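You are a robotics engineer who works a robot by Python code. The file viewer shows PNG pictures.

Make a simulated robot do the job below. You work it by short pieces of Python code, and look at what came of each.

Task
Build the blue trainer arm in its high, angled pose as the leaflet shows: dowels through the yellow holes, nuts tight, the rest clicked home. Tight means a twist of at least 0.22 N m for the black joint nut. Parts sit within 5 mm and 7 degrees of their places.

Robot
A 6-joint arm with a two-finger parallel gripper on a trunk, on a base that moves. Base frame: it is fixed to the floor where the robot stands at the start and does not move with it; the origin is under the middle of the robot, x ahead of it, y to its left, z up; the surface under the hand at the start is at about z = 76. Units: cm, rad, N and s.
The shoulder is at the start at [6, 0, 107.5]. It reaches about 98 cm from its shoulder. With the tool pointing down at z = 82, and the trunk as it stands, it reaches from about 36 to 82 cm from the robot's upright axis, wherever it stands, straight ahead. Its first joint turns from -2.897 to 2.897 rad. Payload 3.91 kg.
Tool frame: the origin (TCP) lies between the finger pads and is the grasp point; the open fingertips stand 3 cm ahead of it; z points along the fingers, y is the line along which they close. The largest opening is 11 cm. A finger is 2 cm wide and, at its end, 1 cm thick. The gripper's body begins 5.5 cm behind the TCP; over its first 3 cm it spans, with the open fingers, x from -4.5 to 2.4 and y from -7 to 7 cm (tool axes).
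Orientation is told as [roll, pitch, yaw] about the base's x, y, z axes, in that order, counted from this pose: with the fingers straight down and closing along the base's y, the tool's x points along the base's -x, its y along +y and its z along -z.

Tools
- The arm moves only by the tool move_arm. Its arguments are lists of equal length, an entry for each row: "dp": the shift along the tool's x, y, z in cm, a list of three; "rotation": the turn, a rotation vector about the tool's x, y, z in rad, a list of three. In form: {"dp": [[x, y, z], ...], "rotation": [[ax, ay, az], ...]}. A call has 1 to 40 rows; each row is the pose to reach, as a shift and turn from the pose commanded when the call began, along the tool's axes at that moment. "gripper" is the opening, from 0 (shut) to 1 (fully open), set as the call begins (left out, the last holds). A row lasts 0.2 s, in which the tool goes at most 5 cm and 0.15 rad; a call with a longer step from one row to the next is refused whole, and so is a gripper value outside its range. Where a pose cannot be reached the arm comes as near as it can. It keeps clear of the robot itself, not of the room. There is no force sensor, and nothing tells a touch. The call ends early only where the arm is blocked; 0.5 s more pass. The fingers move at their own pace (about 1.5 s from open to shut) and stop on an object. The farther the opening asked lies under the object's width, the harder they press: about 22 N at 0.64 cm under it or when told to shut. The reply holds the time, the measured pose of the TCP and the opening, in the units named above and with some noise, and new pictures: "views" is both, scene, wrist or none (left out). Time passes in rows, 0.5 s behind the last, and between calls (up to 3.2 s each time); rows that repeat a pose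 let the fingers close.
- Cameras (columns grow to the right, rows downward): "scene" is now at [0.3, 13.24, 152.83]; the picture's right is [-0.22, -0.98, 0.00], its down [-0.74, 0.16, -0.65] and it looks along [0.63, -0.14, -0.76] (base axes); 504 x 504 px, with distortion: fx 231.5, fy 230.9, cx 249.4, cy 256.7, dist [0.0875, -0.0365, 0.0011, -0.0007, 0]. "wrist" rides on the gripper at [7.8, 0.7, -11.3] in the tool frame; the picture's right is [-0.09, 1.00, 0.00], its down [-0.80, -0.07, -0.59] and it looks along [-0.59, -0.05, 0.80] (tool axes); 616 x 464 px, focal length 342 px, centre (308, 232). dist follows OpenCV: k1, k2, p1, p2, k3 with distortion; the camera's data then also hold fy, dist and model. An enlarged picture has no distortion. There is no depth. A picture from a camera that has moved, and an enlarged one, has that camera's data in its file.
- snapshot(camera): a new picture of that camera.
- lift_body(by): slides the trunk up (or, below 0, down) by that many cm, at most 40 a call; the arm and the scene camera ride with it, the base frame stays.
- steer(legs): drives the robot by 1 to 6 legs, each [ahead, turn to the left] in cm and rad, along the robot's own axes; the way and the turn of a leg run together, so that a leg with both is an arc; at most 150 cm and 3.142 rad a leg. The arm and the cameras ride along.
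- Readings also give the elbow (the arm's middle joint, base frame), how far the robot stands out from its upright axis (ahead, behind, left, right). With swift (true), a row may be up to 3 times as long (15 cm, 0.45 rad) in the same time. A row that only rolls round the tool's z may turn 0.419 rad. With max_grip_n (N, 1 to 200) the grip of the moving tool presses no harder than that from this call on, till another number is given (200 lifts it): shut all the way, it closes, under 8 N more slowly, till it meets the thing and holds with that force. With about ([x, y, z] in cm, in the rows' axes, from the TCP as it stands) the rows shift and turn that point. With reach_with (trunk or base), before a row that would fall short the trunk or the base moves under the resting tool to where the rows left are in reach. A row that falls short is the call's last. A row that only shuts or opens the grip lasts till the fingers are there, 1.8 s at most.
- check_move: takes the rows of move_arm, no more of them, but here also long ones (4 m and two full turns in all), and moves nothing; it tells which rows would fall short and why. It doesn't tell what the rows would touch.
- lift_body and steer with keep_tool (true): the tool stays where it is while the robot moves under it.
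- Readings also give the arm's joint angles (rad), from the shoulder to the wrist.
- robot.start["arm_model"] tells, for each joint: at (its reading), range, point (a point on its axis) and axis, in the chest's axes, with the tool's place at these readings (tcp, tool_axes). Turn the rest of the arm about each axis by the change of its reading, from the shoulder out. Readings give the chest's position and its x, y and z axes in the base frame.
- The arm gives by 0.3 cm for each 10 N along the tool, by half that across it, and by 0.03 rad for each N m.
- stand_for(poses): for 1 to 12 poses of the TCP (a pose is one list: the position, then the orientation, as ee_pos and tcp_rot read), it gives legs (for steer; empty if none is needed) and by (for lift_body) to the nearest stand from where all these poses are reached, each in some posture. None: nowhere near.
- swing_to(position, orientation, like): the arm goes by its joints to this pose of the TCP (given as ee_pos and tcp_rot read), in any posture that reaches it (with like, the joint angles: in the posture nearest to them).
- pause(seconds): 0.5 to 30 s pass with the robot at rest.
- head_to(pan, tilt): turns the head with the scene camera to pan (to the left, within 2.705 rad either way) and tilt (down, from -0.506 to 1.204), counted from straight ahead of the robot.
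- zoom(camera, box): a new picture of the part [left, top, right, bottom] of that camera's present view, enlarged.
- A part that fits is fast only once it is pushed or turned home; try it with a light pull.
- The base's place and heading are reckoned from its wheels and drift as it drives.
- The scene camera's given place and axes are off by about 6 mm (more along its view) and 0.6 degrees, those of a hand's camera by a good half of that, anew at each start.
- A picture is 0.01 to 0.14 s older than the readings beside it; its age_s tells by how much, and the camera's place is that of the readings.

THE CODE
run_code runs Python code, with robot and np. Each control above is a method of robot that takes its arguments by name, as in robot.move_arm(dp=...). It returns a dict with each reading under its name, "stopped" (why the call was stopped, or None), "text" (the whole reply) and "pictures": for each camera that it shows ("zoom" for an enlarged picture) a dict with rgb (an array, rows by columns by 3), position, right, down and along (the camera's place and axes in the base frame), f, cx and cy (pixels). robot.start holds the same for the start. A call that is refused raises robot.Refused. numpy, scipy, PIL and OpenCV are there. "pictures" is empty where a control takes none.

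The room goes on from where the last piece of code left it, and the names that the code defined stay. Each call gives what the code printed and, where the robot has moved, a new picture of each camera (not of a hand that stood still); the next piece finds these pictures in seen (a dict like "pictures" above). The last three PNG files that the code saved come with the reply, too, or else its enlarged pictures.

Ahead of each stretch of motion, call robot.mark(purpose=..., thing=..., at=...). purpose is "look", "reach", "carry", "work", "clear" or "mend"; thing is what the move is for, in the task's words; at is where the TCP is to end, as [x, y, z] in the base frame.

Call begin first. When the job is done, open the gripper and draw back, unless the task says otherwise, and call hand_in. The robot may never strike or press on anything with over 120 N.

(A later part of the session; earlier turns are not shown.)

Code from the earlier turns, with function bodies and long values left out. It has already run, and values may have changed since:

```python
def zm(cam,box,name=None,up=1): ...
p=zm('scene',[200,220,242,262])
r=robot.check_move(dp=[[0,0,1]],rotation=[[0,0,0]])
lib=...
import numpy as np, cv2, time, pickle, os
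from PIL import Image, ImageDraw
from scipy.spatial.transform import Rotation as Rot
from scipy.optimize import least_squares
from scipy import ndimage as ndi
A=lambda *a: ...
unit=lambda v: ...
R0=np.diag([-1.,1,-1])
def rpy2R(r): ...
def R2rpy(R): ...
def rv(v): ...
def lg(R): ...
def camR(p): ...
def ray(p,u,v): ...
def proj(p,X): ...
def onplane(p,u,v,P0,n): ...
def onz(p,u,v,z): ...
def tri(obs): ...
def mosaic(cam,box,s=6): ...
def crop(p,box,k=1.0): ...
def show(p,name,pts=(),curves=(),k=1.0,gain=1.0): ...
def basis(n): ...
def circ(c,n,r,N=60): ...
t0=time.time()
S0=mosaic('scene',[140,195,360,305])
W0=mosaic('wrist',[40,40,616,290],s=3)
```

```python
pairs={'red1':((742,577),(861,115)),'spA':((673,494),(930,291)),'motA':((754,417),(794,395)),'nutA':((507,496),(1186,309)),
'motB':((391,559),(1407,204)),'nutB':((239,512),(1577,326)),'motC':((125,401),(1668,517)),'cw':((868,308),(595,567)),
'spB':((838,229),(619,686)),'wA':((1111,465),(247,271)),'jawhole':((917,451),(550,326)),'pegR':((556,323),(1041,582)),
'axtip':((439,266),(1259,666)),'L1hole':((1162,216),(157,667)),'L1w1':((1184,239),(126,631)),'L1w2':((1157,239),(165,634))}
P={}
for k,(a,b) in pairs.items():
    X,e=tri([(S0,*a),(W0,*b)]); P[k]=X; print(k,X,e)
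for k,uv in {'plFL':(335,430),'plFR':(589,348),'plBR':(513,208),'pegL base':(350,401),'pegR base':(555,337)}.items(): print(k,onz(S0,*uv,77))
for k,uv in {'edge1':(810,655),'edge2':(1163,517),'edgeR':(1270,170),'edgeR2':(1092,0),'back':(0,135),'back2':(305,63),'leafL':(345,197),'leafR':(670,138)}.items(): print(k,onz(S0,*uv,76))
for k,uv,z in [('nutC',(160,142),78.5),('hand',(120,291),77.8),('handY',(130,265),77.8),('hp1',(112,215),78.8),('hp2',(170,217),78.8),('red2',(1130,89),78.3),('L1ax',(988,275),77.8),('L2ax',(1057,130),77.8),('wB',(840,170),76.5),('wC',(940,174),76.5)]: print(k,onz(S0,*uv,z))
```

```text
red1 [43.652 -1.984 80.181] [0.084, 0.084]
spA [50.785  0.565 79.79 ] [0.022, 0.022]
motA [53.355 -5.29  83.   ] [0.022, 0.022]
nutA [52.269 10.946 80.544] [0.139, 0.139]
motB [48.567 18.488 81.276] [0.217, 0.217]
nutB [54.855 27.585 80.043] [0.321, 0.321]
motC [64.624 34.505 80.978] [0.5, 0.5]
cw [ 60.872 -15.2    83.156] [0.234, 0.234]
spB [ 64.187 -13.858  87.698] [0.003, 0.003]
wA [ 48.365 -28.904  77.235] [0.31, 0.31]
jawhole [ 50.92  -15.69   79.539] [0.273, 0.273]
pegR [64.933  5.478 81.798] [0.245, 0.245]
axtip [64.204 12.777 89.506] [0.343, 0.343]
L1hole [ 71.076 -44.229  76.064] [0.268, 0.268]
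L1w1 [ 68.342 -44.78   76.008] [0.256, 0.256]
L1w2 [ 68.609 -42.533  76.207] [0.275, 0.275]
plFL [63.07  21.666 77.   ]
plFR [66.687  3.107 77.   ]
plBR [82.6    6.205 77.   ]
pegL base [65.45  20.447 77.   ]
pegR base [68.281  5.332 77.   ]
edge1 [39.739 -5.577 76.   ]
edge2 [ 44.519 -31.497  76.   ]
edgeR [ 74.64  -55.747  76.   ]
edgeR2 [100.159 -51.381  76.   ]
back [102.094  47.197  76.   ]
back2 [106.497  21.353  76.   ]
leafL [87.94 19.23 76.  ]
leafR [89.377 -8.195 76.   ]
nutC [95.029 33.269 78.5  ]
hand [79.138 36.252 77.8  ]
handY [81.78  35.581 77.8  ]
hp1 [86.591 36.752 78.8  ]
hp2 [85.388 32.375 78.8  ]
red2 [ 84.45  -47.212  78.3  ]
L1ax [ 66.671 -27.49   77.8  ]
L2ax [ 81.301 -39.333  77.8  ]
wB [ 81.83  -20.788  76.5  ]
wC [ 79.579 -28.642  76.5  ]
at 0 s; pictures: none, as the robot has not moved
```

```python
lib2=r'''
AM=robot.start['arm_model']; JI=[0,1,3,4,5,6]
QL=np.array(AM['range'])[JI]; Q0=np.array(AM['at'])[JI]
AX=[unit(AM['axis'][i]) for i in JI]; PT=[A(AM['point'][i]) for i in JI]
TR0=np.array(AM['tool_axes']).T; TP0=A(AM['tcp'])
def fk(q,chest=None,full=False):
    cp,cR=chest if chest is not None else CHEST()
    R=np.eye(3); t=np.zeros(3); pts=[]
    for i in range(6):
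        pts.append(cp+cR@(R@PT[i]+t))
        Ri=rv(AX[i]*(q[i]-Q0[i])); t=R@(PT[i]-Ri@PT[i])+t; R=R@Ri
    p=cp+cR@(R@TP0+t); Rt=cR@R@TR0
    return (p,Rt,pts) if full else (p,Rt)
def ik(p,R,q0,chest=None):
    def f(q):
        a,b=fk(q,chest); return np.r_[a-p,30*lg(b@R.T)]
    s=least_squares(f,np.clip(q0,QL[:,0]+1e-3,QL[:,1]-1e-3),bounds=(QL[:,0],QL[:,1])); return s.x,float(np.linalg.norm(s.fun))
def CHEST(): return A(LAST['chest position']),np.array(LAST['chest axes']).T
def QNOW(): return np.array(LAST['joint angles'])[JI]
def q7(q): return [float(x) for x in [q[0],q[1],0,q[2],q[3],q[4],q[5]]]
def took(r,quiet=False):
    global LAST
    LAST=r; LOG.append(({k:v for k,v in r.items() if k!='pictures'},CMD[0].copy(),CMD[1].copy()))
    if not quiet:
        e=A(r['ee_pos'])-CMD[0]; er=lg(CMD[1].T@rpy2R(r['tcp_rot']))
        print('t',r['t'],'pos',r['ee_pos'],'err(tool)',CMD[1].T@e,'rot',er,'gap',r['finger_gap'],'q',QNOW(),'STOP:'+str(r['stopped']) if r['stopped'] else '')
    return r
def rows_for(way,v=4.0,w=0.13,blend=2.0,ease=True,start=None):
    """way: list of (p,R[,v]); smooth rows through them"""
    p0,Rr=start if start is not None else CMD
    Ps=[p0];Rs=[Rr];T=[0.]
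    for wp in way:
        p,R=A(wp[0]),wp[1]; vv=wp[2] if len(wp)>2 else v
        d=max(np.linalg.norm(p-Ps[-1])/vv,np.linalg.norm(lg(Rs[-1].T@R))/w,1e-3)
        Ps.append(p);Rs.append(R);T.append(T[-1]+d)
    T=np.array(T)
    def at(t):
        t=np.clip(t,0,T[-1]); i=min(np.searchsorted(T,t,side='right')-1,len(T)-2); s=(t-T[i])/(T[i+1]-T[i])
        return Ps[i]+s*(Ps[i+1]-Ps[i]),Rs[i]@rv(s*lg(Rs[i].T@Rs[i+1]))
    b=blend if ease else 0
    n=max(1,int(np.ceil(T[-1]+b-1e-6))); out=[]
    for k in range(1,n+1):
        t=k/n*(T[-1]+b)-b/2
        S=[at(t+x) for x in np.linspace(-b/2,b/2,7)]
        out.append((np.mean([s[0] for s in S],0),Rot.from_matrix([s[1] for s in S]).mean().as_matrix()))
    out[-1]=(Ps[-1],Rs[-1]); return out
def rel(rows):
    return dict(dp=[[float(x) for x in CMD[1].T@(p-CMD[0])] for p,R in rows],rotation=[[float(x) for x in lg(CMD[1].T@R)] for p,R in rows])
def run(rows,gap=None,quiet=False,**kw):
    global CMD
    assert len(rows)<=40,len(rows)
    if gap is not None: kw['gripper']=float(np.clip(gap/11,0,1))
    r=robot.move_arm(**rel(rows),**kw); CMD=(rows[-1][0].copy(),rows[-1][1].copy())
    took(r,quiet)
    if r['stopped'] or 'short' in r['text']: print(r['text'])
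    return r
def go(way,gap=None,v=4.0,w=0.13,blend=2.0,ease=True,**kw): return run(rows_for(way,v,w,blend,ease),gap,**kw)
def chk(way,**k): return robot.check_move(**rel(rows_for(way,**k)[:40]))['text']
def grip(gap,**kw): return run([CMD],gap,**kw)
def mark(purpose,thing,at): robot.mark(purpose=purpose,thing=thing,at=[float(x) for x in at])
def Rz(a): return rv([0,0,a])
def Rdown(yaw,tilt=0): return Rz(yaw)@rv([0,-tilt,0])@R0
'''
open('lib2.py','w').write(lib2); exec(lib2)
LOG=[]; LAST=robot.start; CMD=(A(42.69,-4.0,109.3),R0.copy())
print(fk(QNOW()))
for k,(a,b),z in [(k,pairs[k],z) for k,z in [('red1',78.4),('spA',77.1),('motA',80),('nutA',78.5),('motB',80),('nutB',78.5),('motC',80),('cw',78),('spB',77.1),('wA',76.5),('jawhole',77.2),('pegR',78.3),('L1hole',77.8)]]:
    print(k,onz(S0,*a,z),onz(W0,*b,z))
sc=robot.start['pictures']['scene']
for z in [25,35,60,75,85]: print('deck',z,onz(sc,208,380,z),onz(sc,205,490,z),onz(sc,290,360,z),onz(sc,395,490,z))
d=A(0.9816,0.191,0); l=A(-0.191,0.9816,0); F=A(64.88,12.39,77)
for k,uv in {'tip':(439,266),'disc':(416,214),'turret':(420,305)}.items():
    X=onplane(S0,*uv,F,l); print(k,X,(X-F)@d)
```

```text
(array([ 42.832,  -3.945, 109.432]), array([[-1., -0.,  0.],
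       [-0.,  1., -0.],
       [-0., -0., -1.]]))
red1 [44.662 -2.426 78.4  ] [44.091 -1.857 78.4  ]
spA [52.663  0.113 77.1  ] [51.818  0.795 77.1  ]
motA [55.617 -6.101 80.   ] [54.849 -5.439 80.   ]
nutA [53.889 10.954 78.5  ] [53.026 11.564 78.5  ]
motB [49.658 18.699 80.   ] [48.816 19.017 80.   ]
nutB [56.395 28.043 78.5  ] [55.28  28.486 78.5  ]
motC [66.17  34.992 80.   ] [64.739 35.008 80.   ]
cw [ 65.215 -17.516  78.   ] [ 64.598 -16.627  78.   ]
spB [ 74.586 -18.266  77.1  ] [ 73.629 -17.291  77.1  ]
wA [ 48.954 -29.673  76.5  ] [ 48.526 -28.975  76.5  ]
jawhole [ 52.476 -16.894  77.2  ] [ 51.911 -16.118  77.2  ]
pegR [68.445  5.16  78.3  ] [67.325  6.136 78.3  ]
L1hole [ 69.797 -43.18   77.8  ] [ 69.373 -42.353  77.8  ]
deck 25 [33.593 26.616 25.   ] [-3.138 31.189 25.   ] [ 33.508 -15.745  25.   ] [-18.706 -39.17   25.   ]
deck 35 [30.988 25.569 35.   ] [-2.869 29.785 35.   ] [ 30.91  -13.477  35.   ] [-17.219 -35.07   35.   ]
deck 60 [24.477 22.953 60.   ] [-2.197 26.275 60.   ] [24.415 -7.809 60.   ] [-13.502 -24.82   60.   ]
deck 75 [20.57  21.384 75.   ] [-1.793 24.168 75.   ] [20.519 -4.408 75.   ] [-11.272 -18.67   75.   ]
deck 85 [17.966 20.337 85.   ] [-1.524 22.764 85.   ] [17.921 -2.14  85.   ] [ -9.785 -14.57   85.   ]
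tip [66.995 12.802 87.238] 2.154778985669584
disc [71.783 13.733 87.742] 7.032593662424725
turret [76.57  14.665 73.961] 11.909156994205736
at 0 s; pictures: none, as the robot has not moved
```

```python
YAW=0.192
Rg=Rdown(YAW,np.radians(20)); gp=A(44.3,-2.1,77.8); G=gp-2.0*Rg[:,2]
pre=G+A(0,0,11)
print(pre,ik(pre,Rg,QNOW()),ik(G,Rg,QNOW()))
print(chk([(pre,Rg),(G,Rg)]))
mark('reach','red sleeve',G)
r=go([(pre,Rg)],gap=5.0,views='both')
print(r['text'])
pw=r['pictures']['wrist']; print({k:v for k,v in pw.items() if k!='rgb'})
```

```text
[43.629 -2.231 90.679] (array([ 0.117,  0.327,  2.518,  1.909,  0.11 , -2.202]), 1.509355673057047e-14) (array([ 0.117,  0.688,  2.487, -0.284, -0.381, -0.027]), 1.603346620074749e-11)
would fall short: row 9, 10 (row 9: joint 6 at its end (1 is at the shoulder); short by 1.9 cm and 0.017 rad; another posture of the arm reaches the last pose; with reach_with the robot looks for a place from which the rows are in reach)
t 2.4 pos [43.79, -2.17, 91.06] err(tool) [-0.29   0.029 -0.299] rot [-0.001  0.012  0.004] gap 4.99 q [ 0.115  0.318  2.503  1.578  0.101 -1.866] 
t: 2.4
ee_pos: [43.79, -2.17, 91.06]
tcp_rot: [0.002, -0.337, 0.188]
finger_gap: 4.99
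joint angles: [0.115, 0.318, 0.0, 2.503, 1.578, 0.101, -1.866]
elbow: [21.88, -1.77, 144.44]
out of reach, approached as far as the arm can: row 7 (row 7: the arm can't take that pose from this posture; short by 0.6 cm and 0.017 rad)
joints allow a turn about the tool's z of: [4.887, -1.222]
trunk travel left (down, up): [-50.0, 11.0]
robot x, y, heading: [-0.04, 0.34, 0.004]
stands out: [46.4, 26.0, 26.3, 26.3]
chest position: [0.08, 0.03, 107.55]
chest axes: [[1.0, 0.0, 0.0], [0.0, 1.0, 0.0001], [0.0, -0.0001, 1.0]]
head pan, tilt: [-0.218, 0.862]
t: 2.4
ee_pos: [43.79, -2.17, 91.06]
tcp_rot: [0.002, -0.337, 0.188]
finger_gap: 4.99
joint angles: [0.115, 0.318, 0.0, 2.503, 1.578, 0.101, -1.866]
elbow: [21.88, -1.77, 144.44]
out of reach, approached as far as the arm can: row 7 (row 7: the arm can't take that pose from this posture; short by 0.6 cm and 0.017 rad)
joints allow a turn about the tool's z of: [4.887, -1.222]
trunk travel left (down, up): [-50.0, 11.0]
robot x, y, heading: [-0.04, 0.34, 0.004]
stands out: [46.4, 26.0, 26.3, 26.3]
chest position: [0.08, 0.03, 107.55]
chest axes: [[1.0, 0.0, 0.0], [0.0, 1.0, 0.0001], [0.0, -0.0001, 1.0]]
head pan, tilt: [-0.218, 0.862]
{'position': array([32.83, -3.61, 99.12]), 'right': array([-0.107,  0.994,  0.032]), 'down': array([0.563, 0.035, 0.825]), 'along': array([ 0.819,  0.106, -0.564]), 'f': 342.2, 'cx': 308.0, 'cy': 232.0, 'age_s': 0.019}
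at 2 s; pictures: scene, wrist
```

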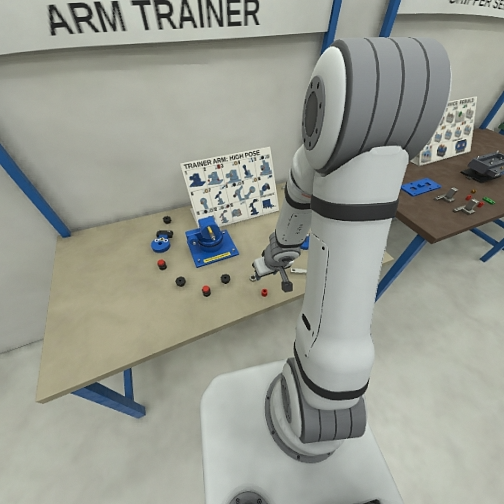

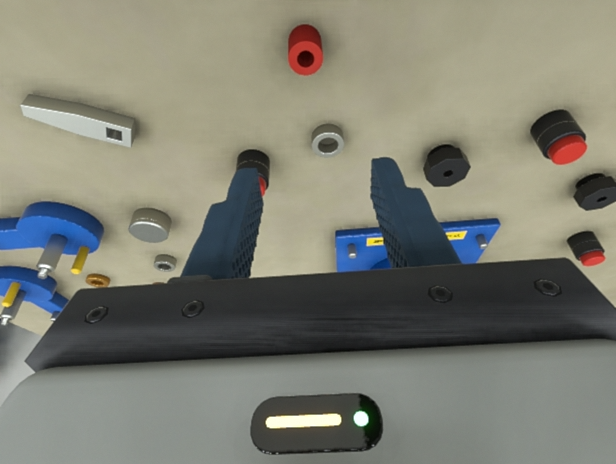

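```python
W1=mosaic('wrist',[0,10,616,340],s=3); show(W1,'z1.png')
zm('scene',[240,175,284,219],'z2.png',2)
S1=mosaic('scene',[140,195,300,305])
print(fk(QNOW()), rpy2R(LAST['tcp_rot']))
def mount(p,pos,R): return R.T@(p['position']-pos), R.T@camR(p)
print(mount(W0,A(robot.start['ee_pos']),rpy2R(robot.start['tcp_rot'])))
print(mount(W1,A(LAST['ee_pos']),rpy2R(LAST['tcp_rot'])))
print(S1['position'],S1['along'],S0['position'],S0['along'])
```

```text
(array([43.85 , -2.252, 91.106]), array([[-0.927, -0.189,  0.324],
       [-0.177,  0.982,  0.064],
       [-0.33 ,  0.002, -0.944]])) [[-0.927 -0.188  0.324]
 [-0.176  0.982  0.064]
 [-0.331  0.002 -0.944]]
(array([  7.859,   0.859, -11.419]), array([[-0.088, -0.803, -0.59 ],
       [ 0.996, -0.071, -0.052],
       [ 0.   , -0.592,  0.806]]))
(array([  7.75 ,   0.656, -11.254]), array([[-0.086, -0.801, -0.592],
       [ 0.996, -0.07 , -0.05 ],
       [-0.001, -0.594,  0.804]]))
[  0.29  13.23 152.83] [ 0.635 -0.141 -0.76 ] [  0.3   13.24 152.83] [ 0.635 -0.141 -0.76 ]
at 2 s; pictures: z1.png, z2.png
```

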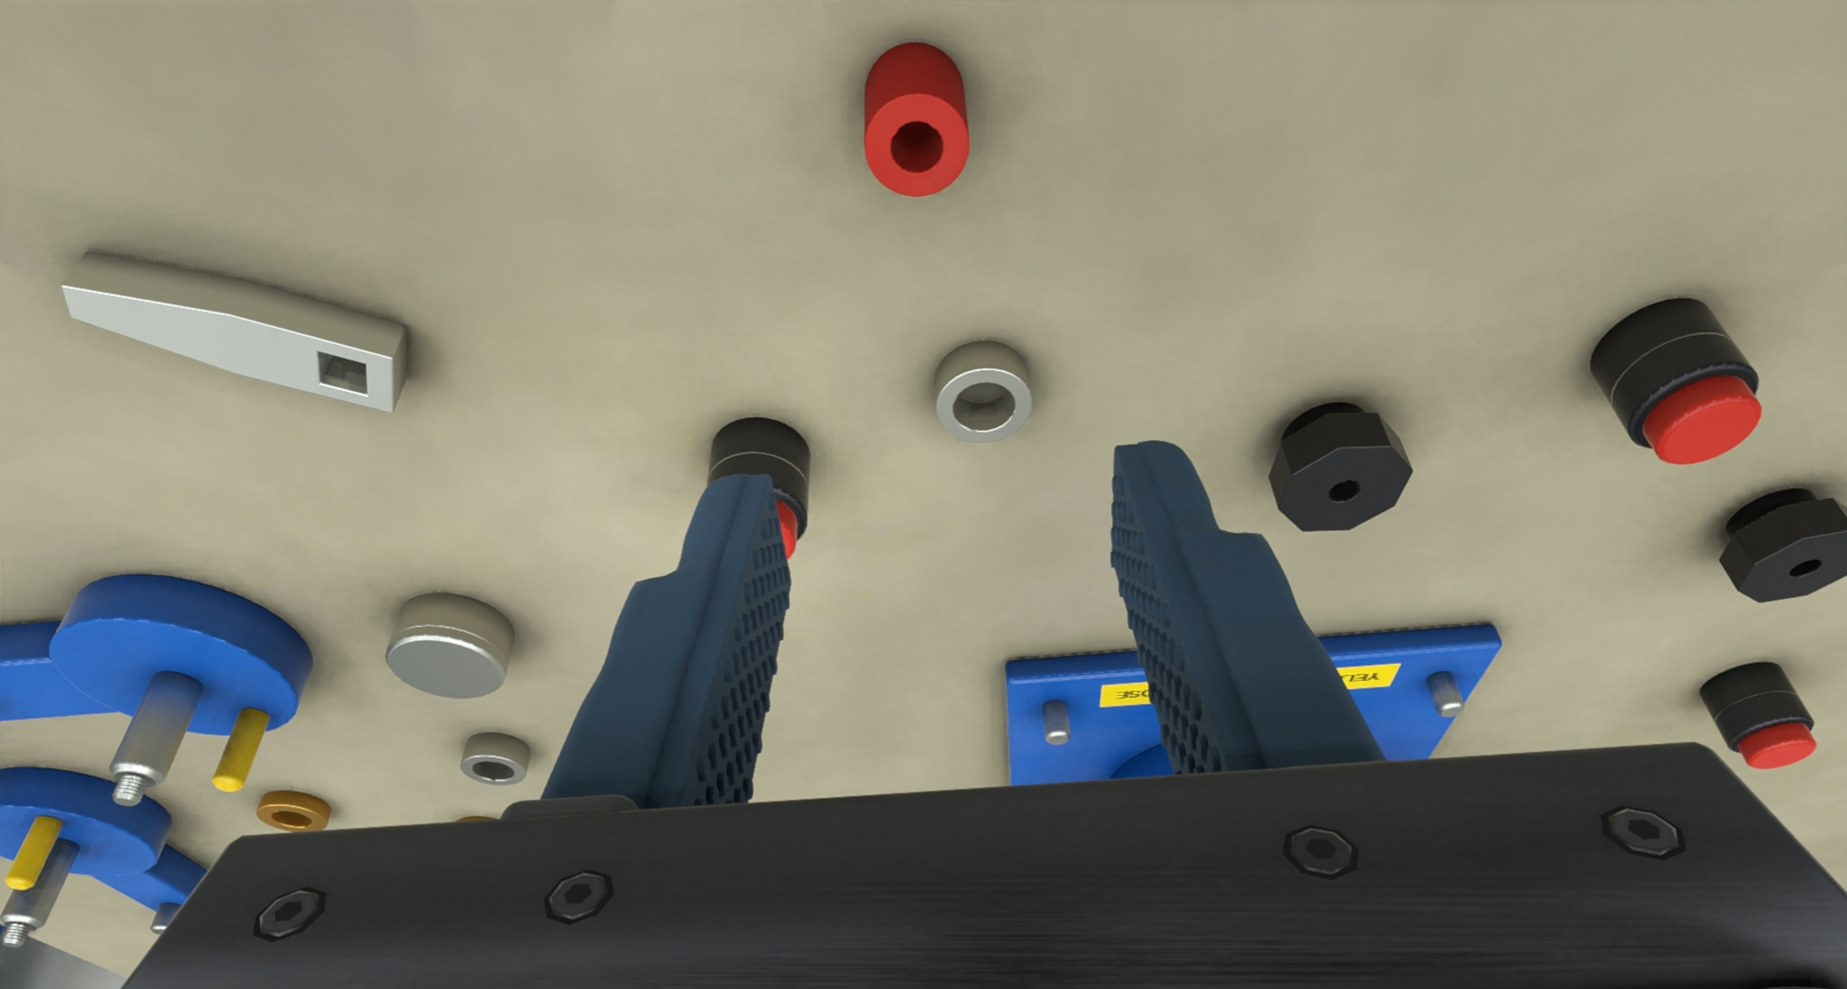

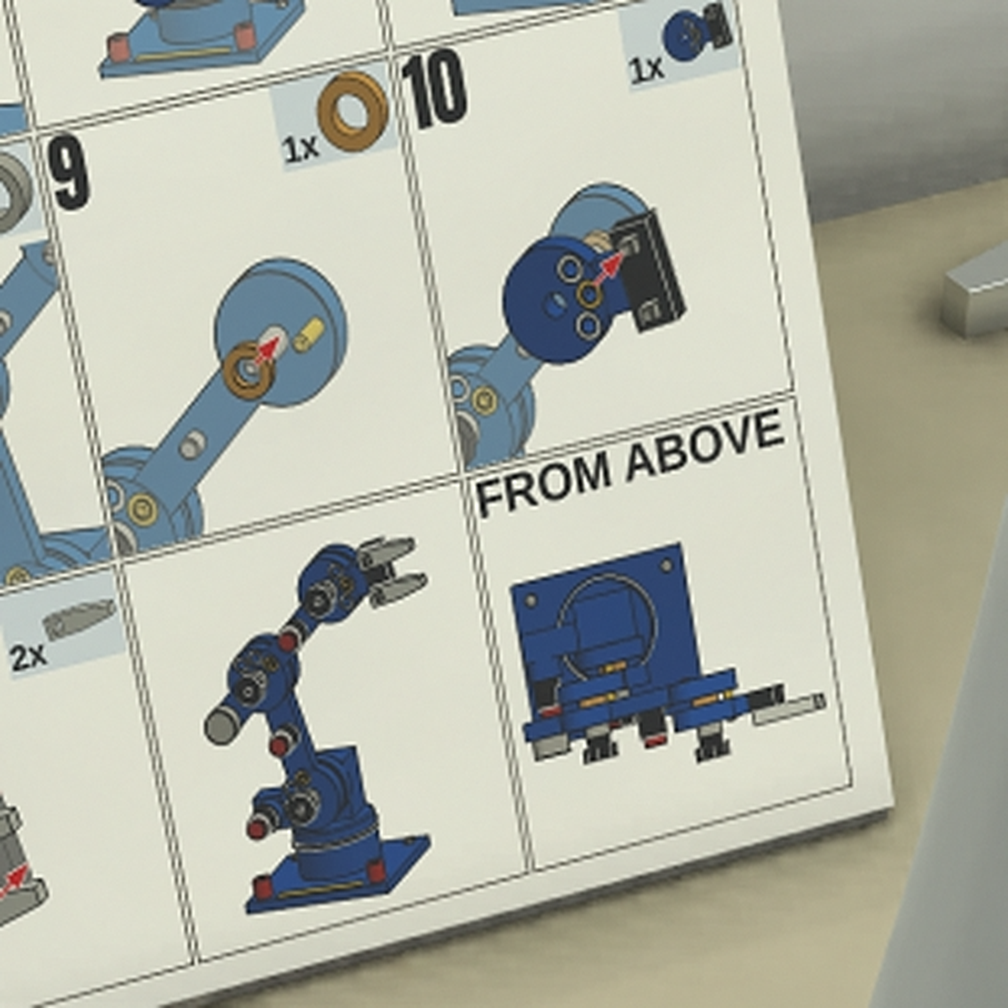

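```python
lib3=r'''
def sample(p,uv,sig=0.7):
    key='_s%g'%sig
    if key not in p or p[key].shape[:2]!=p['rgb'].shape[:2]: p[key]=cv2.GaussianBlur(np.sqrt(p['rgb'].astype(np.float32)/255)*255,(0,0),sig)
    sh=uv.shape[:-1]; m=(uv.reshape(-1,2)-0.5)
    return np.stack([ndi.map_coordinates(p[key][...,c],[m[:,1],m[:,0]],order=1,mode='nearest') for c in range(3)],-1).reshape(sh+(3,))
def edges(p,uv,nrm,search,pol=None,wsig=None):
    s=np.arange(-search-1,search+1.01,0.5); I=sample(p,uv[:,None,:]+s[None,:,None]*nrm[:,None,:])
    g=I[:,2:]-I[:,:-2]; s=s[1:-1]
    m=np.linalg.norm(g,axis=2) if pol is None else np.maximum(g@unit(pol),0)
    mw=m*(np.exp(-0.5*(s/(wsig or search))**2))[None]
    k=np.clip(mw.argmax(1),1,len(s)-2); i=np.arange(len(uv))
    for _ in range(3): k=np.clip(k+(m[i,k+1]>m[i,k]).astype(int)-(m[i,k-1]>m[i,k]).astype(int),1,len(s)-2)
    a,b,c=m[i,k-1],m[i,k],m[i,k+1]; off=np.clip(0.5*(a-c)/np.minimum(a-2*b+c,-1e-6),-1,1)*0.5
    H,W=p['rgb'].shape[:2]; ins=(uv[:,0]>2)&(uv[:,0]<W-2)&(uv[:,1]>2)&(uv[:,1]<H-2)
    return uv+(s[k]+off)[:,None]*nrm, b*ins
def normals(p,X,Tn,Out=None):
    uv=proj(p,X); t=proj(p,X+0.01*Tn)-uv; t/=np.linalg.norm(t,axis=1)[:,None]+1e-12; n=np.c_[t[:,1],-t[:,0]]
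    if Out is not None:
        o=proj(p,X+0.01*Out)-uv; n*=np.where((o*n).sum(1)<0,-1,1)[:,None]
    return uv,n
def circle_el(c,n,r,N=72,arc=None,ref=None):
    """points, tangents, outward; arc=(lo,hi) deg or list of such, counted from ref"""
    n=unit(n)
    if ref is None: a,b=basis(n)
    else: a=unit(ref-n*np.dot(ref,n)); b=np.cross(n,a)
    if arc is None: t=np.arange(N)*2*np.pi/N
    else:
        arcs=[arc] if np.ndim(arc)==1 else arc
        t=np.radians(np.concatenate([np.linspace(lo,hi,max(3,int(N*(hi-lo)/360))) for lo,hi in arcs]))
    o=np.cos(t)[:,None]*a+np.sin(t)[:,None]*b
    return A(c)+r*o,np.cross(n,o),o
def line_el(a,b,N=20,out=None,trim=0.08):
    a,b=A(a),A(b); s=np.linspace(trim,1-trim,N)[:,None]; t=np.tile(unit(b-a),(N,1))
    return a+s*(b-a),t,(None if out is None else np.tile(unit(out),(N,1)))
def sil_el(p,c0,c1,r,N=14,sides=(1,-1)):
    c0,c1=A(c0),A(c1); n=unit(c1-c0); v=p['position']-c0; v=v-n*(v@n); D=np.linalg.norm(v); v/=D; w=np.cross(n,v); k=r/D
    return [line_el(c0+r*o,c1+r*o,N,o) for o in [k*v+s*np.sqrt(1-k*k)*w for s in sides]]
def fitmodel(model,x0,searches=(8,4,2.5),prior=None,thr=4,fs=0.5,verbose=False):
    """model(x)-> list of (pic, element[, pol]); returns x, rms px, edge points"""
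    x=np.array(x0,float)
    for sr in searches:
        E=[]
        for it in model(x):
            uv,n=normals(it[0],*it[1]); e,m=edges(it[0],uv,n,sr,it[2] if len(it)>2 else None); E.append((e,m>thr))
        def f(y):
            out=[]
            for it,(e,ok) in zip(model(y),E):
                uv,n=normals(it[0],*it[1]); out.append((((e-uv)*n).sum(1))[ok])
            if prior is not None: out.append(np.atleast_1d(prior(y)))
            return np.concatenate(out)
        s=least_squares(f,x,loss='cauchy',f_scale=max(fs,sr/5),diff_step=None,x_scale='jac'); x=s.x
    res=f(x); inl=np.abs(res)<1.5
    J=s.jac; sd=np.sqrt(np.diag(np.linalg.pinv(J.T@J)))*max(res[inl].std(),0.3)*2
    return x,dict(rms=round(float(res[inl].std()),2),inl=round(float(inl.mean()),2),sd=sd,E=E)
def fitcirc(p,c0,n,r0,searches=(8,4,2.5),arc=None,ref=None,pol=None,fixr=False):
    a,b=basis(n); c0=A(c0)
    x,info=fitmodel(lambda x:[(p,circle_el(c0+x[0]*a+x[1]*b,n,x[2],arc=arc,ref=ref),pol)],[0,0,r0],searches,prior=(lambda x:1e4*(x[2]-r0)) if fixr else None)
    return c0+x[0]*a+x[1]*b,x[2],info
def around(p,X,rad,size=300):
    u,v=proj(p,X); h=rad*p['f']/np.linalg.norm(A(X)-p['position'])*1.15
    h=int(h)+1; return crop(p,[u-h,v-h,u+h,v+h],size/(2*h))
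def sheet(ims,name,cols=4):
    w=max(i.width for i in ims);h=max(i.height for i in ims); rows=(len(ims)+cols-1)//cols
    S=Image.new('RGB',(w*min(cols,len(ims)),h*rows))
    for k,i in enumerate(ims): S.paste(i,(k%cols*w,k//cols*h))
    S.save(name)
def overlay(p,items,X,rad,size=400,gain=1.0):
    return show(around(p,X,rad,size),None,curves=[it[1][0] for it in items if it[0] is p],gain=gain)
UP=A(0,0,1)
'''
open('lib3.py','w').write(lib3); exec(lib3)
PICS={'S0':S0,'W0':W0,'W1':W1}
OBS=[]
cf={'red1':(78.4,0.52,{'S0':(742,577),'W0':(861,115),'W1':(917,146)}),
 'spA':(77.1,0.75,{'S0':(673,494),'W0':(930,291),'W1':(984,406)}),
 'nutA':(78.5,0.37,{'S0':(507,496),'W0':(1186,309),'W1':(1345,490)}),
 'nutB':(78.5,0.37,{'S0':(239,512),'W0':(1577,326),'W1':(1805,567)}),
 'spB':(77.1,0.75,{'S0':(838,229),'W0':(619,686),'W1':(494,768)}),
 'wA':(76.6,0.75,{'S0':(1111,465),'W0':(247,271)}),
 'cw':(78,1.8,{'S0':(868,308),'W0':(595,567),'W1':(447,668)}),
 'L1w1':(77.8,0.42,{'S0':(1184,239),'W0':(126,631)}),
 'L1w2':(77.8,0.42,{'S0':(1157,239),'W0':(165,634)}),
}
ims=[]
for k,(z,r0,d_) in cf.items():
    for pn,uv in d_.items():
        p=PICS[pn]; c,r_,info=fitcirc(p,onz(p,*uv,z),UP,r0,searches=(3,2,2)); print(k,pn,c,round(r_,3),info['rms'],info['inl'])
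        OBS.append((k,pn,proj(p,c),1.0))
        ims.append(show(around(p,c,r0+1,160),None,curves=[circ(c,UP,r_,24)]))
sheet(ims,'z1.png',8)
```

```text
red1 S0 [44.67  -2.468 78.4  ] 0.537 0.1 1.0
red1 W0 [44.107 -1.86  78.4  ] 0.533 0.16 1.0
red1 W1 [44.143 -1.876 78.4  ] 0.534 0.26 1.0
spA S0 [52.615  0.104 77.1  ] 0.858 0.14 1.0
spA W0 [51.875  0.839 77.1  ] 0.858 0.16 1.0
spA W1 [52.014  0.841 77.1  ] 0.861 0.21 1.0
nutA S0 [53.887 10.946 78.5  ] 0.423 0.14 1.0
nutA W0 [53.054 11.593 78.5  ] 0.433 0.24 1.0
nutA W1 [53.09 11.53 78.5 ] 0.422 0.25 1.0
nutB S0 [56.4   28.029 78.5  ] 0.428 0.14 1.0
nutB W0 [55.379 28.558 78.5  ] 0.415 0.22 1.0
nutB W1 [55.411 28.452 78.5  ] 0.415 0.32 1.0
spB S0 [ 74.514 -18.332  77.1  ] 0.849 0.14 1.0
spB W0 [ 73.882 -17.364  77.1  ] 0.84 0.18 1.0
spB W1 [ 74.039 -17.342  77.1  ] 0.84 0.35 1.0
wA S0 [ 48.922 -29.664  76.6  ] 0.854 0.17 1.0
wA W0 [ 48.552 -28.952  76.6  ] 0.856 0.25 1.0
cw S0 [ 65.29  -17.611  78.   ] 1.994 0.36 0.99
cw W0 [ 64.677 -16.736  78.   ] 1.9 0.29 0.89
cw W1 [ 64.882 -16.731  78.   ] 1.86 0.38 0.9
L1w1 S0 [ 67.064 -43.675  77.8  ] 0.523 0.13 1.0
L1w1 W0 [ 66.786 -42.846  77.8  ] 0.513 0.2 1.0
L1w2 S0 [ 67.502 -41.646  77.8  ] 0.529 0.11 1.0
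L1w2 W0 [ 67.198 -40.805  77.8  ] 0.521 0.19 1.0
at 2 s; pictures: z1.png
```

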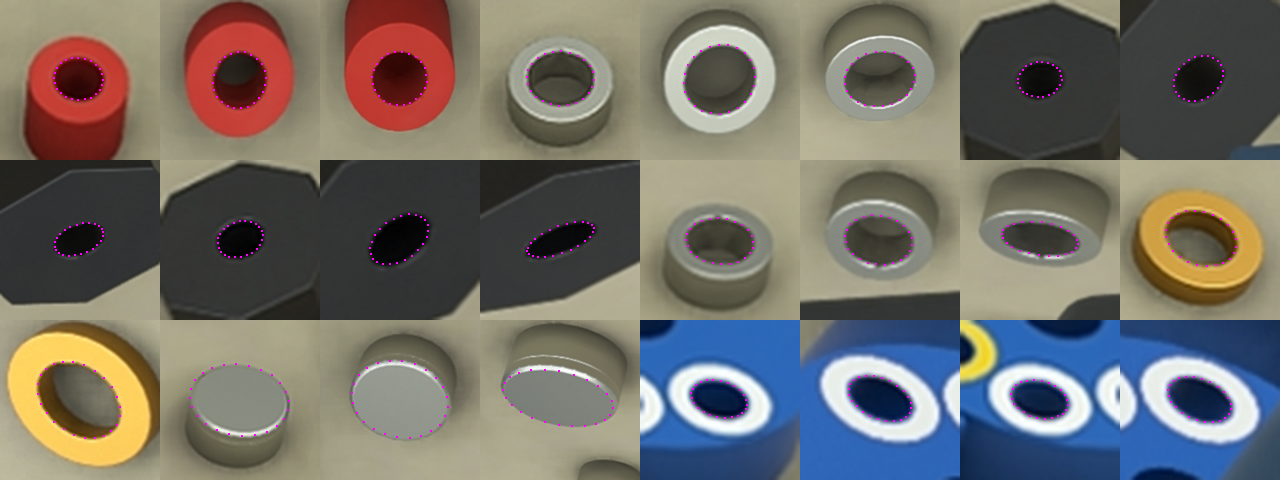

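```python
lib4=r'''
CAL={'wrist':np.zeros(6),'scene':np.zeros(6)}
def cal(p,x=None):
    """picture with the corrected camera place (p keeps the raw one under 'raw')"""
    q=dict(p); pos,R=p['raw'] if 'raw' in p else (A(p['position']),camR(p))
    x=CAL[p['cam']] if x is None else x
    q['raw']=(pos,R); pos2=pos+R@x[:3]; R2=R@rv(x[3:])
    if 'fix' in p: pos2=p['fix'][1]@pos2+p['fix'][0]; R2=p['fix'][1]@R2
    q.update(position=pos2,right=R2[:,0],down=R2[:,1],along=R2[:,2]); return q
def bundle(OBS,LM,extra=None,sp=0.015,sr=0.0002):
    names=sorted({o[0] for o in OBS if sum(b[0]==o[0] for b in OBS)>1}); O=[o for o in OBS if o[0] in names]
    pn=sorted({o[1] for o in O}); wn=[n for n in pn if PICS[n]['cam']=='wrist']
    X0=[tri([(cal(PICS[o[1]]),*o[2]) for o in O if o[0]==n])[0] for n in names]
    lite={n:{k:v for k,v in PICS[n].items() if k[0]!='_' and k!='rgb'} for n in pn}
    x0=np.r_[CAL['wrist'],CAL['scene'],np.zeros(6*len(wn)),np.ravel(X0)]; k0=12+6*len(wn)
    by={n:[o for o in O if o[1]==n] for n in pn}
    def f(x):
        X=dict(zip(names,x[k0:].reshape(-1,3))); out=[]
        for n in pn:
            p=lite[n]; c=cal(p,x[:6]+x[12+6*wn.index(n):18+6*wn.index(n)] if n in wn else x[6:12])
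            uv=proj(c,np.array([X[o[0]] for o in by[n]])); out.append(((uv-np.array([o[2] for o in by[n]]))/(0.3*np.array([o[3] for o in by[n]]))[:,None]).ravel())
        out+= [x[:3]/0.25,x[3:6]/0.005,x[6:9]/0.5,x[9:12]/0.008,(x[12:k0].reshape(-1,6)/A(sp,sp,sp,sr,sr,sr)).ravel()]
        if extra: out.append(extra(x[:6],x[6:12],X))
        return np.concatenate(out)
    s=least_squares(f,x0,x_scale='jac',loss='soft_l1',f_scale=2); x=s.x; sd=np.sqrt(np.diag(np.linalg.pinv(s.jac.T@s.jac)))
    CAL['wrist']=x[:6].copy(); CAL['scene']=x[6:12].copy(); LM.update(zip(names,x[k0:].reshape(-1,3).copy()))
    print('wrist',x[:3],x[3:6]*1e3,'sd',sd[:3],sd[3:6]*1e3); print('scene',x[6:9],x[9:12]*1e3,'sd',sd[6:9],sd[9:12]*1e3)
    r=s.fun[:2*len(O)].reshape(-1,2); OO=[o for n in pn for o in by[n]]
    print('rms',r.std(),'worst',[(OO[i][0],OO[i][1],r[i].round(1)) for i in np.argsort(-np.abs(r).max(1))[:4]])
    return dict(zip(names,sd[k0:].reshape(-1,3))),dict(zip(wn,x[12:k0].reshape(-1,6)))
'''
open('lib4.py','w').write(lib4); exec(lib4)
OBS=[o for o in OBS if o[0]!='cw']
LM={}
ex=lambda w,s,X: A((X['spA'][2]-X['spB'][2])/0.01,(X['nutA'][2]-X['nutB'][2])/0.01,(X['L1w1'][2]-X['L1w2'][2])/0.01)
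sd,dl=bundle(OBS,LM,ex)
for k in LM: print(k,LM[k],sd[k])
print(dl)
T1=crop(S0,[250,110,610,450],3); show(T1,'z1.png')
T2=crop(W1,[990,600,1520,800],2.5); show(T2,'z2.png')
```

```text
wrist [ 0.038  0.316 -0.103] [-0.328  1.349 -1.477] sd [0.213 0.176 0.159] [2.001 1.894 1.595]
scene [-0.425  0.301 -0.201] [ -0.672  -3.243 -11.187] sd [0.273 0.281 0.247] [2.392 2.617 1.686]
rms 0.2862009688765273 worst [('spB', 'W1', array([-0.7, -0.3])), ('nutB', 'S0', array([ 0.2, -0.7])), ('spB', 'W0', array([0.7, 0.5])), ('nutA', 'S0', array([-0.1,  0.6]))]
L1w1 [ 66.813 -42.419  78.428] [0.209 0.331 0.229]
L1w2 [ 67.218 -40.394  78.428] [0.208 0.324 0.229]
nutA [53.272 11.682 78.707] [0.104 0.223 0.158]
nutB [55.564 28.69  78.707] [0.101 0.231 0.158]
red1 [44.355 -1.808 78.508] [0.132 0.219 0.169]
spA [52.025  0.888 77.518] [0.115 0.222 0.162]
spB [ 74.014 -17.199  77.519] [0.12  0.258 0.162]
wA [ 48.781 -28.819  76.993] [0.167 0.25  0.196]
{'W0': array([ 0.001,  0.002,  0.002, -0.   ,  0.   , -0.   ]), 'W1': array([-0.001, -0.001, -0.003,  0.   , -0.   ,  0.   ])}
at 2 s; pictures: z1.png, z2.png
```

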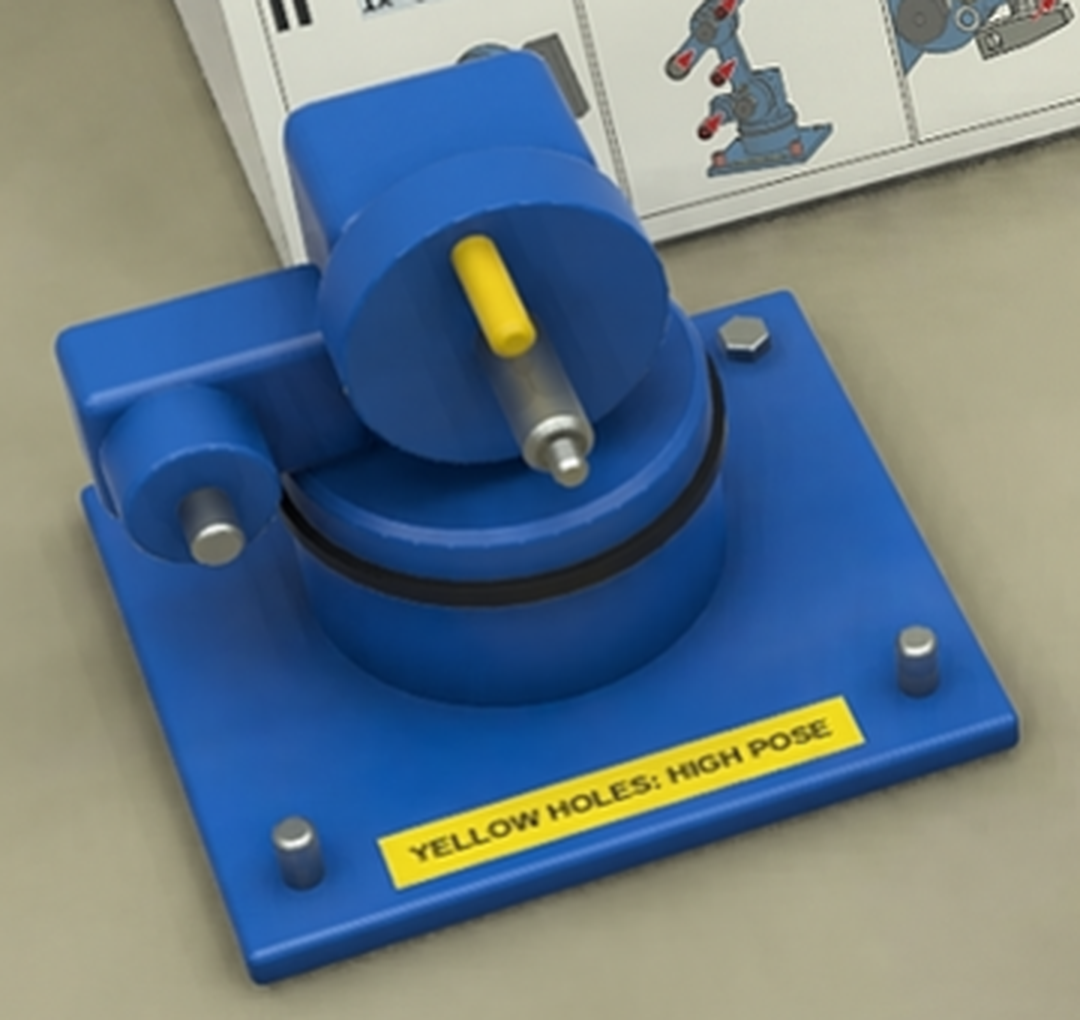

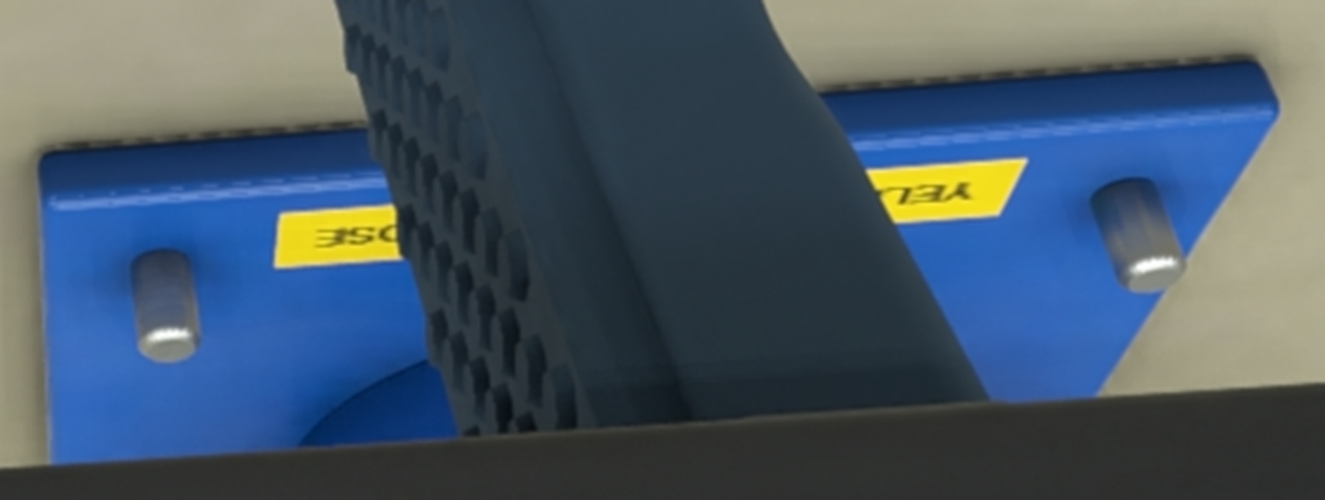

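```python
MP=A(7.8,0.74,-11.32); MR=Rot.from_matrix([mount(W0,A(robot.start['ee_pos']),rpy2R(robot.start['tcp_rot']))[1],mount(W1,A(LAST['ee_pos']),rpy2R(LAST['tcp_rot']))[1]]).mean().as_matrix()
def toolpose(p):
    pos,R=p['raw'] if 'raw' in p else (A(p['position']),camR(p)); Rt=R@MR.T; return pos-Rt@MP,Rt
def intool(p,x=None):
    q=dict(p); q['raw']=(MP,MR); q.pop('fix',None); return cal(q,x)
for nm,x in [('raw',np.zeros(6)),('cal',None)]:
    for p,uvs,g in [(W0,[(456,402),(489,505),(1203,340),(1184,455)],5.5),(W1,[(770,476),(1115,446)],2.5)]:
        q=intool(p,x)
        print(nm,[onz(q,*uv,3.0) for uv in uvs])
    q=intool(W1,x); print('screws',[onplane(q,*uv,[2.4,0,0],A(1,0,0)) for uv in [(289,914),(578,897),(1321,852),(1643,832)]])
Fm=mosaic('wrist',[215,150,420,240]); show(Fm,'z1.png')
c1=cal(T1); c2=cal(T2)
for k,a,b in [('pegRtop',(916,640),(169,349)),('pegLtop',(293,831),(1151,279)),('lab1',(838,697),(275,268)),('lab2',(864,740),(279,213)),('lab3',(396,889),(1028,158)),('lab4',(379,841),(1001,215))]:
    X,e=tri([(c1,*a),(c2,*b)]); print(k,X,e, onz(c1,*a,77.2 if k[0]=='l' else 78.8),onz(c2,*b,77.2 if k[0]=='l' else 78.8))
```

```text
raw [array([ 1.076, -5.221,  3.   ]), array([-0.806, -5.218,  3.   ]), array([1.102, 6.099, 3.   ]), array([-0.852,  6.075,  3.   ])]
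raw [array([ 1.081, -2.198,  3.   ]), array([1.115, 3.032, 3.   ])]
screws [array([ 2.4  , -4.319, -6.427]), array([ 2.4  , -2.193, -6.431]), array([ 2.4  ,  2.993, -6.428]), array([ 2.4  ,  5.128, -6.423])]
cal [array([ 0.735, -5.297,  3.   ]), array([-1.183, -5.291,  3.   ]), array([0.783, 6.238, 3.   ]), array([-1.208,  6.218,  3.   ])]
cal [array([ 0.746, -2.217,  3.   ]), array([0.791, 3.113, 3.   ])]
screws [array([ 2.4  , -4.093, -6.887]), array([ 2.4  , -2.05 , -6.887]), array([ 2.4  ,  2.945, -6.876]), array([ 2.4  ,  5.006, -6.867])]
pegRtop [67.284  6.175 79.109] [0.013, 0.013] [67.553  6.153 78.8  ] [67.825  6.317 78.8  ]
pegLtop [64.367 21.127 79.059] [0.015, 0.015] [64.575 21.158 78.8  ] [64.791 21.445 78.8  ]
lab1 [67.343  8.139 77.47 ] [0.032, 0.032] [67.551  8.14  77.2  ] [67.81   8.272 77.2  ]
lab2 [65.802  7.774 77.468] [0.021, 0.021] [66.059  7.739 77.2  ] [66.173  7.919 77.2  ]
lab3 [63.433 19.077 77.529] [0.007, 0.007] [63.718 19.098 77.2  ] [63.881 19.415 77.2  ]
lab4 [64.874 19.336 77.632] [0.006, 0.006] [65.254 19.366 77.2  ] [65.498 19.789 77.2  ]
at 2 s; pictures: z1.png
```

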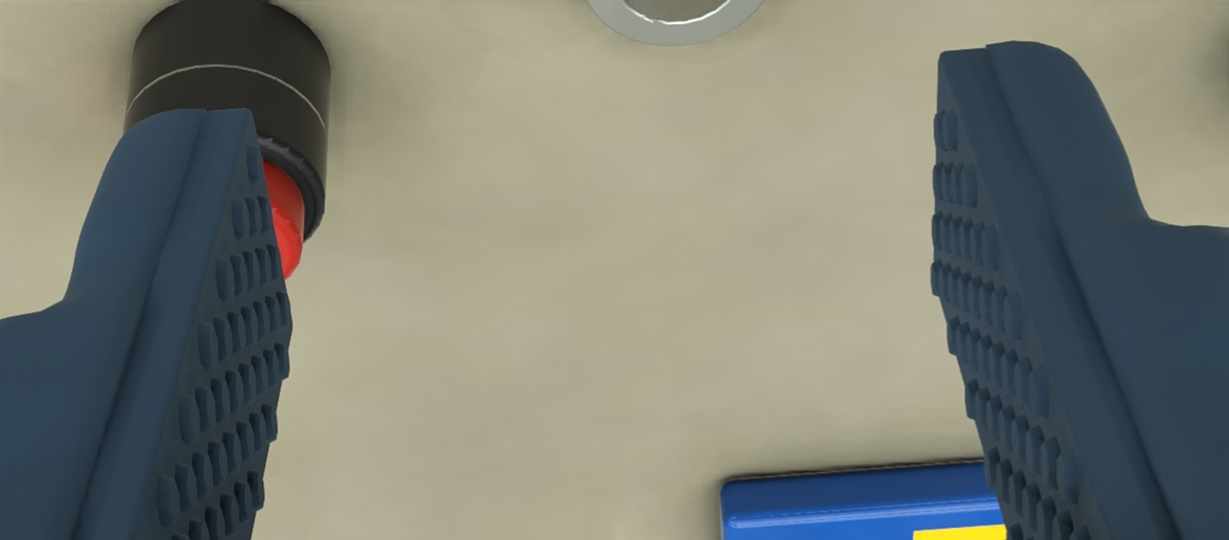

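```python
Wl={k:{a:b for a,b in p.items() if a[0]!='_' and a!='rgb'} for k,p in [('W0',W0),('W1',W1),('Fm',Fm)]}
def fing(w):
    q0=intool(Wl['W0'],w); q1=intool(Wl['Fm'],w); q2=intool(Wl['W1'],w)
    a,b,c,d=[onz(q0,*uv,3.0) for uv in [(456,402),(489,505),(1203,340),(1184,455)]]
    e,f=[onz(q1,*uv,3.0) for uv in [(251,110),(940,51)]]
    s=[onplane(q2,*uv,[2.4,0,0],A(1,0,0)) for uv in [(289,914),(578,897),(1321,852),(1643,832)]]
    return A((a+b+c+d)[0]/4/0.04,(a+b+c+d)[1]/4/0.03,(e+f)[1]/2/0.02,((c-a)[1]-(f-e)[1]-6)/0.05,(c+d-a-b)[0]/2/0.04,(s[0]+s[3])[1]/2/0.02,(s[1]+s[2])[1]/2/0.02,(s[3]-s[0])[2]/0.03)
for k,a,b in [('pegRtop',(916,640),(169,349)),('pegLtop',(293,831),(1151,279)),('lab1',(838,697),(275,268)),('lab2',(864,740),(279,213)),('lab3',(396,889),(1028,158)),('lab4',(379,841),(1001,215))]:
    OBS.append((k,'S0',A(a)/3+A(250,110),2.)); OBS.append((k,'W1',A(b)/2.5+A(990,600),2.))
def ex(w,s,X):
    same=[('spA','spB'),('nutA','nutB'),('L1w1','L1w2'),('pegRtop','pegLtop'),('lab1','lab2'),('lab2','lab3'),('lab3','lab4')]
    return np.r_[[(X[a][2]-X[b][2])/0.01 for a,b in same],fing(w)]
sd,dl=bundle(OBS,LM,ex); print(fing(CAL['wrist']), 'cam in tool',intool(W1)['position'])
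for k in LM: print(k,LM[k],sd[k])
c1=cal(T1)
ll=LM['pegLtop']-LM['pegRtop']; ll[2]=0; l=unit(ll); d=np.cross(l,UP); YAW=np.arctan2(d[1],d[0]); print(YAW,np.linalg.norm(ll))
Fc=(LM['pegLtop']+LM['pegRtop'])/2
for k,uv in {'tip':(572,472),'shoulder':(559,444),'disc':(498,332)}.items():
    X=onplane(c1,*uv,Fc,l); print(k,X,(X-Fc)@d)
```

```text
wrist [-0.415  0.082 -0.059] [-5.162  0.829 -0.347] sd [0.021 0.055 0.131] [1.611 1.512 1.183]
scene [ 0.026  0.66  -0.115] [ 3.658 -3.201 -9.699] sd [0.18  0.184 0.211] [2.085 2.289 1.286]
rms 0.5401336755894961 worst [('spB', 'W1', array([-1.6, -0.6])), ('lab4', 'S0', array([-1.5, -0. ])), ('spB', 'W0', array([1.3, 0.7])), ('lab2', 'S0', array([0.4, 1.1]))]
[-0.331  0.689  0.481  3.121 -0.035 -0.147 -0.459  0.362] cam in tool [  7.805   0.324 -11.416]
L1w1 [ 66.779 -42.898  78.417] [0.186 0.225 0.201]
L1w2 [ 67.187 -40.875  78.417] [0.186 0.215 0.201]
nutA [53.316 11.22  78.602] [0.077 0.042 0.068]
nutB [55.643 28.244 78.604] [0.081 0.069 0.068]
red1 [44.375 -2.258 78.371] [0.092 0.03  0.084]
spA [52.059  0.43  77.401] [0.083 0.037 0.072]
spB [ 74.148 -17.724  77.403] [0.112 0.087 0.072]
wA [ 48.777 -29.284  76.881] [0.12  0.104 0.14 ]
lab1 [67.354  7.64  77.466] [0.101 0.065 0.075]
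lab2 [65.768  7.286 77.467] [0.099 0.061 0.074]
lab3 [63.493 18.607 77.47 ] [0.093 0.072 0.074]
lab4 [65.053 18.937 77.473] [0.098 0.077 0.075]
pegLtop [64.433 20.65  79.012] [0.097 0.077 0.076]
pegRtop [67.392  5.706 79.013] [0.103 0.062 0.076]
0.19547512841247225 15.234286606618966
tip [65.727 13.141 87.8  ] -0.18887504224615703
shoulder [66.649 13.324 87.8  ] 0.7510551923557544
disc [71.522 14.289 86.864] 5.7190634180593625
at 2 s; pictures: none, as the robot has not moved
```

```python
def cyl_items(p,top,n,r,h,rh=None,parts='tsb'):
    """cylinder with top centre, axis n (towards top)"""
    n=unit(n); top=A(top); v=p['position']-top; it=[]
    if 't' in parts: it.append((p,circle_el(top,n,r)))
    if 'f' in parts: it.append((p,circle_el(top,n,r,arc=(100,260),ref=v)))
    if 's' in parts: it+=[(p,e) for e in sil_el(p,top,top-h*n,r)]
    if 'b' in parts: it.append((p,circle_el(top-h*n,n,r,arc=(-75,75),ref=v)))
    if rh: it.append((p,circle_el(top,n,rh)))
    return it
ps=[cal(PICS[n]) for n in ['S0','W0','W1']]
m=lambda x: sum([cyl_items(p,x[:3],UP,x[3],x[4],x[5]) for p in ps],[])
x,info=fitmodel(m,[*LM['red1'],1.1,2.3,0.53]); print('red',x,info['rms'],info['inl'],'table',x[2]-x[4]); RED=x
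ims=[overlay(p,m(x),x[:3]-UP,2.2,300) for p in ps]
x,info=fitmodel(m,[*LM['spA'],1.3,1.2,0.85]); print('sp',x,info['rms'],info['inl'],'table',x[2]-x[4]); SP=x
ims+=[overlay(p,m(x),x[:3]-UP*.5,2.2,300) for p in ps]
ps=ps[:2]
x,info=fitmodel(m,[*LM['wA'],1.55,0.6,0.85]); print('wa',x,info['rms'],info['inl'],'table',x[2]-x[4]); WA=x
ims+=[overlay(p,m(x),x[:3],2.2,300) for p in ps]
sheet(ims,'z1.png',4)
def jpath(q0,q1,n=9,chest=None):
    for s in np.linspace(0,1,n):
        p,R=fk(q0+s*(q1-q0),chest); print('  ',round(s,2),p,'tip z',round((p+3*R[:,2])[2],1),'cam',p+R@A(10.3,0.5,-10),'z',R[:,2])
Rg=Rdown(0.0,np.radians(20)); G=A(RED[0],RED[1],RED[2]-0.7)-2.2*Rg[:,2]; pre=G+A(0,0,4.5)
q1,e=ik(pre,Rg,A(0.1,0.6,2.5,0,-0.3,0)); print(pre,q1,e,ik(G,Rg,q1)); jpath(QNOW(),q1)
```

```text
red [44.349 -2.258 78.427  1.086  2.081  0.537] 0.3 0.99 table 76.34566284974045
sp [52.033  0.425 77.433  1.329  1.14   0.856] 0.38 0.96 table 76.29256155342141
wa [ 48.735 -29.253  76.94    1.481   0.029   0.853] 0.23 1.0 table 76.91097966569852
[43.597 -2.258 84.294] [ 0.075  0.534  2.52  -0.099 -0.262  0.025] 1.2306380396696482e-11 (array([ 0.075,  0.684,  2.495, -0.068, -0.387, -0.008]), 2.9803535878181725e-12)
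   0.0 [43.85  -2.252 91.106] tip z 88.3 cam [30.968 -4.231 97.146] z [ 0.324  0.064 -0.944]
   0.12 [42.973 -2.919 89.91 ] tip z 87.0 cam [30.334 -4.265 96.602] z [ 0.281  0.024 -0.96 ]
   0.25 [42.432 -3.604 88.887] tip z 86.0 cam [29.942 -4.302 95.948] z [ 0.255 -0.017 -0.967]
   0.38 [42.222 -4.179 88.   ] tip z 85.1 cam [29.773 -4.292 95.165] z [ 0.247 -0.053 -0.968]
   0.5 [42.301 -4.531 87.206] tip z 84.3 cam [29.79  -4.18  94.256] z [ 0.254 -0.078 -0.964]
   0.62 [42.591 -4.564 86.466] tip z 83.6 cam [29.944 -3.914 93.247] z [ 0.272 -0.088 -0.958]
   0.75 [42.988 -4.212 85.746] tip z 82.9 cam [30.17  -3.443 92.185] z [ 0.297 -0.079 -0.951]
   0.88 [43.367 -3.441 85.025] tip z 82.2 cam [30.386 -2.729 91.135] z [ 0.323 -0.05  -0.945]
   1.0 [43.597 -2.258 84.294] tip z 81.5 cam [30.498 -1.758 90.168] z [ 0.342  0.    -0.94 ]
at 2 s; pictures: z1.png
```

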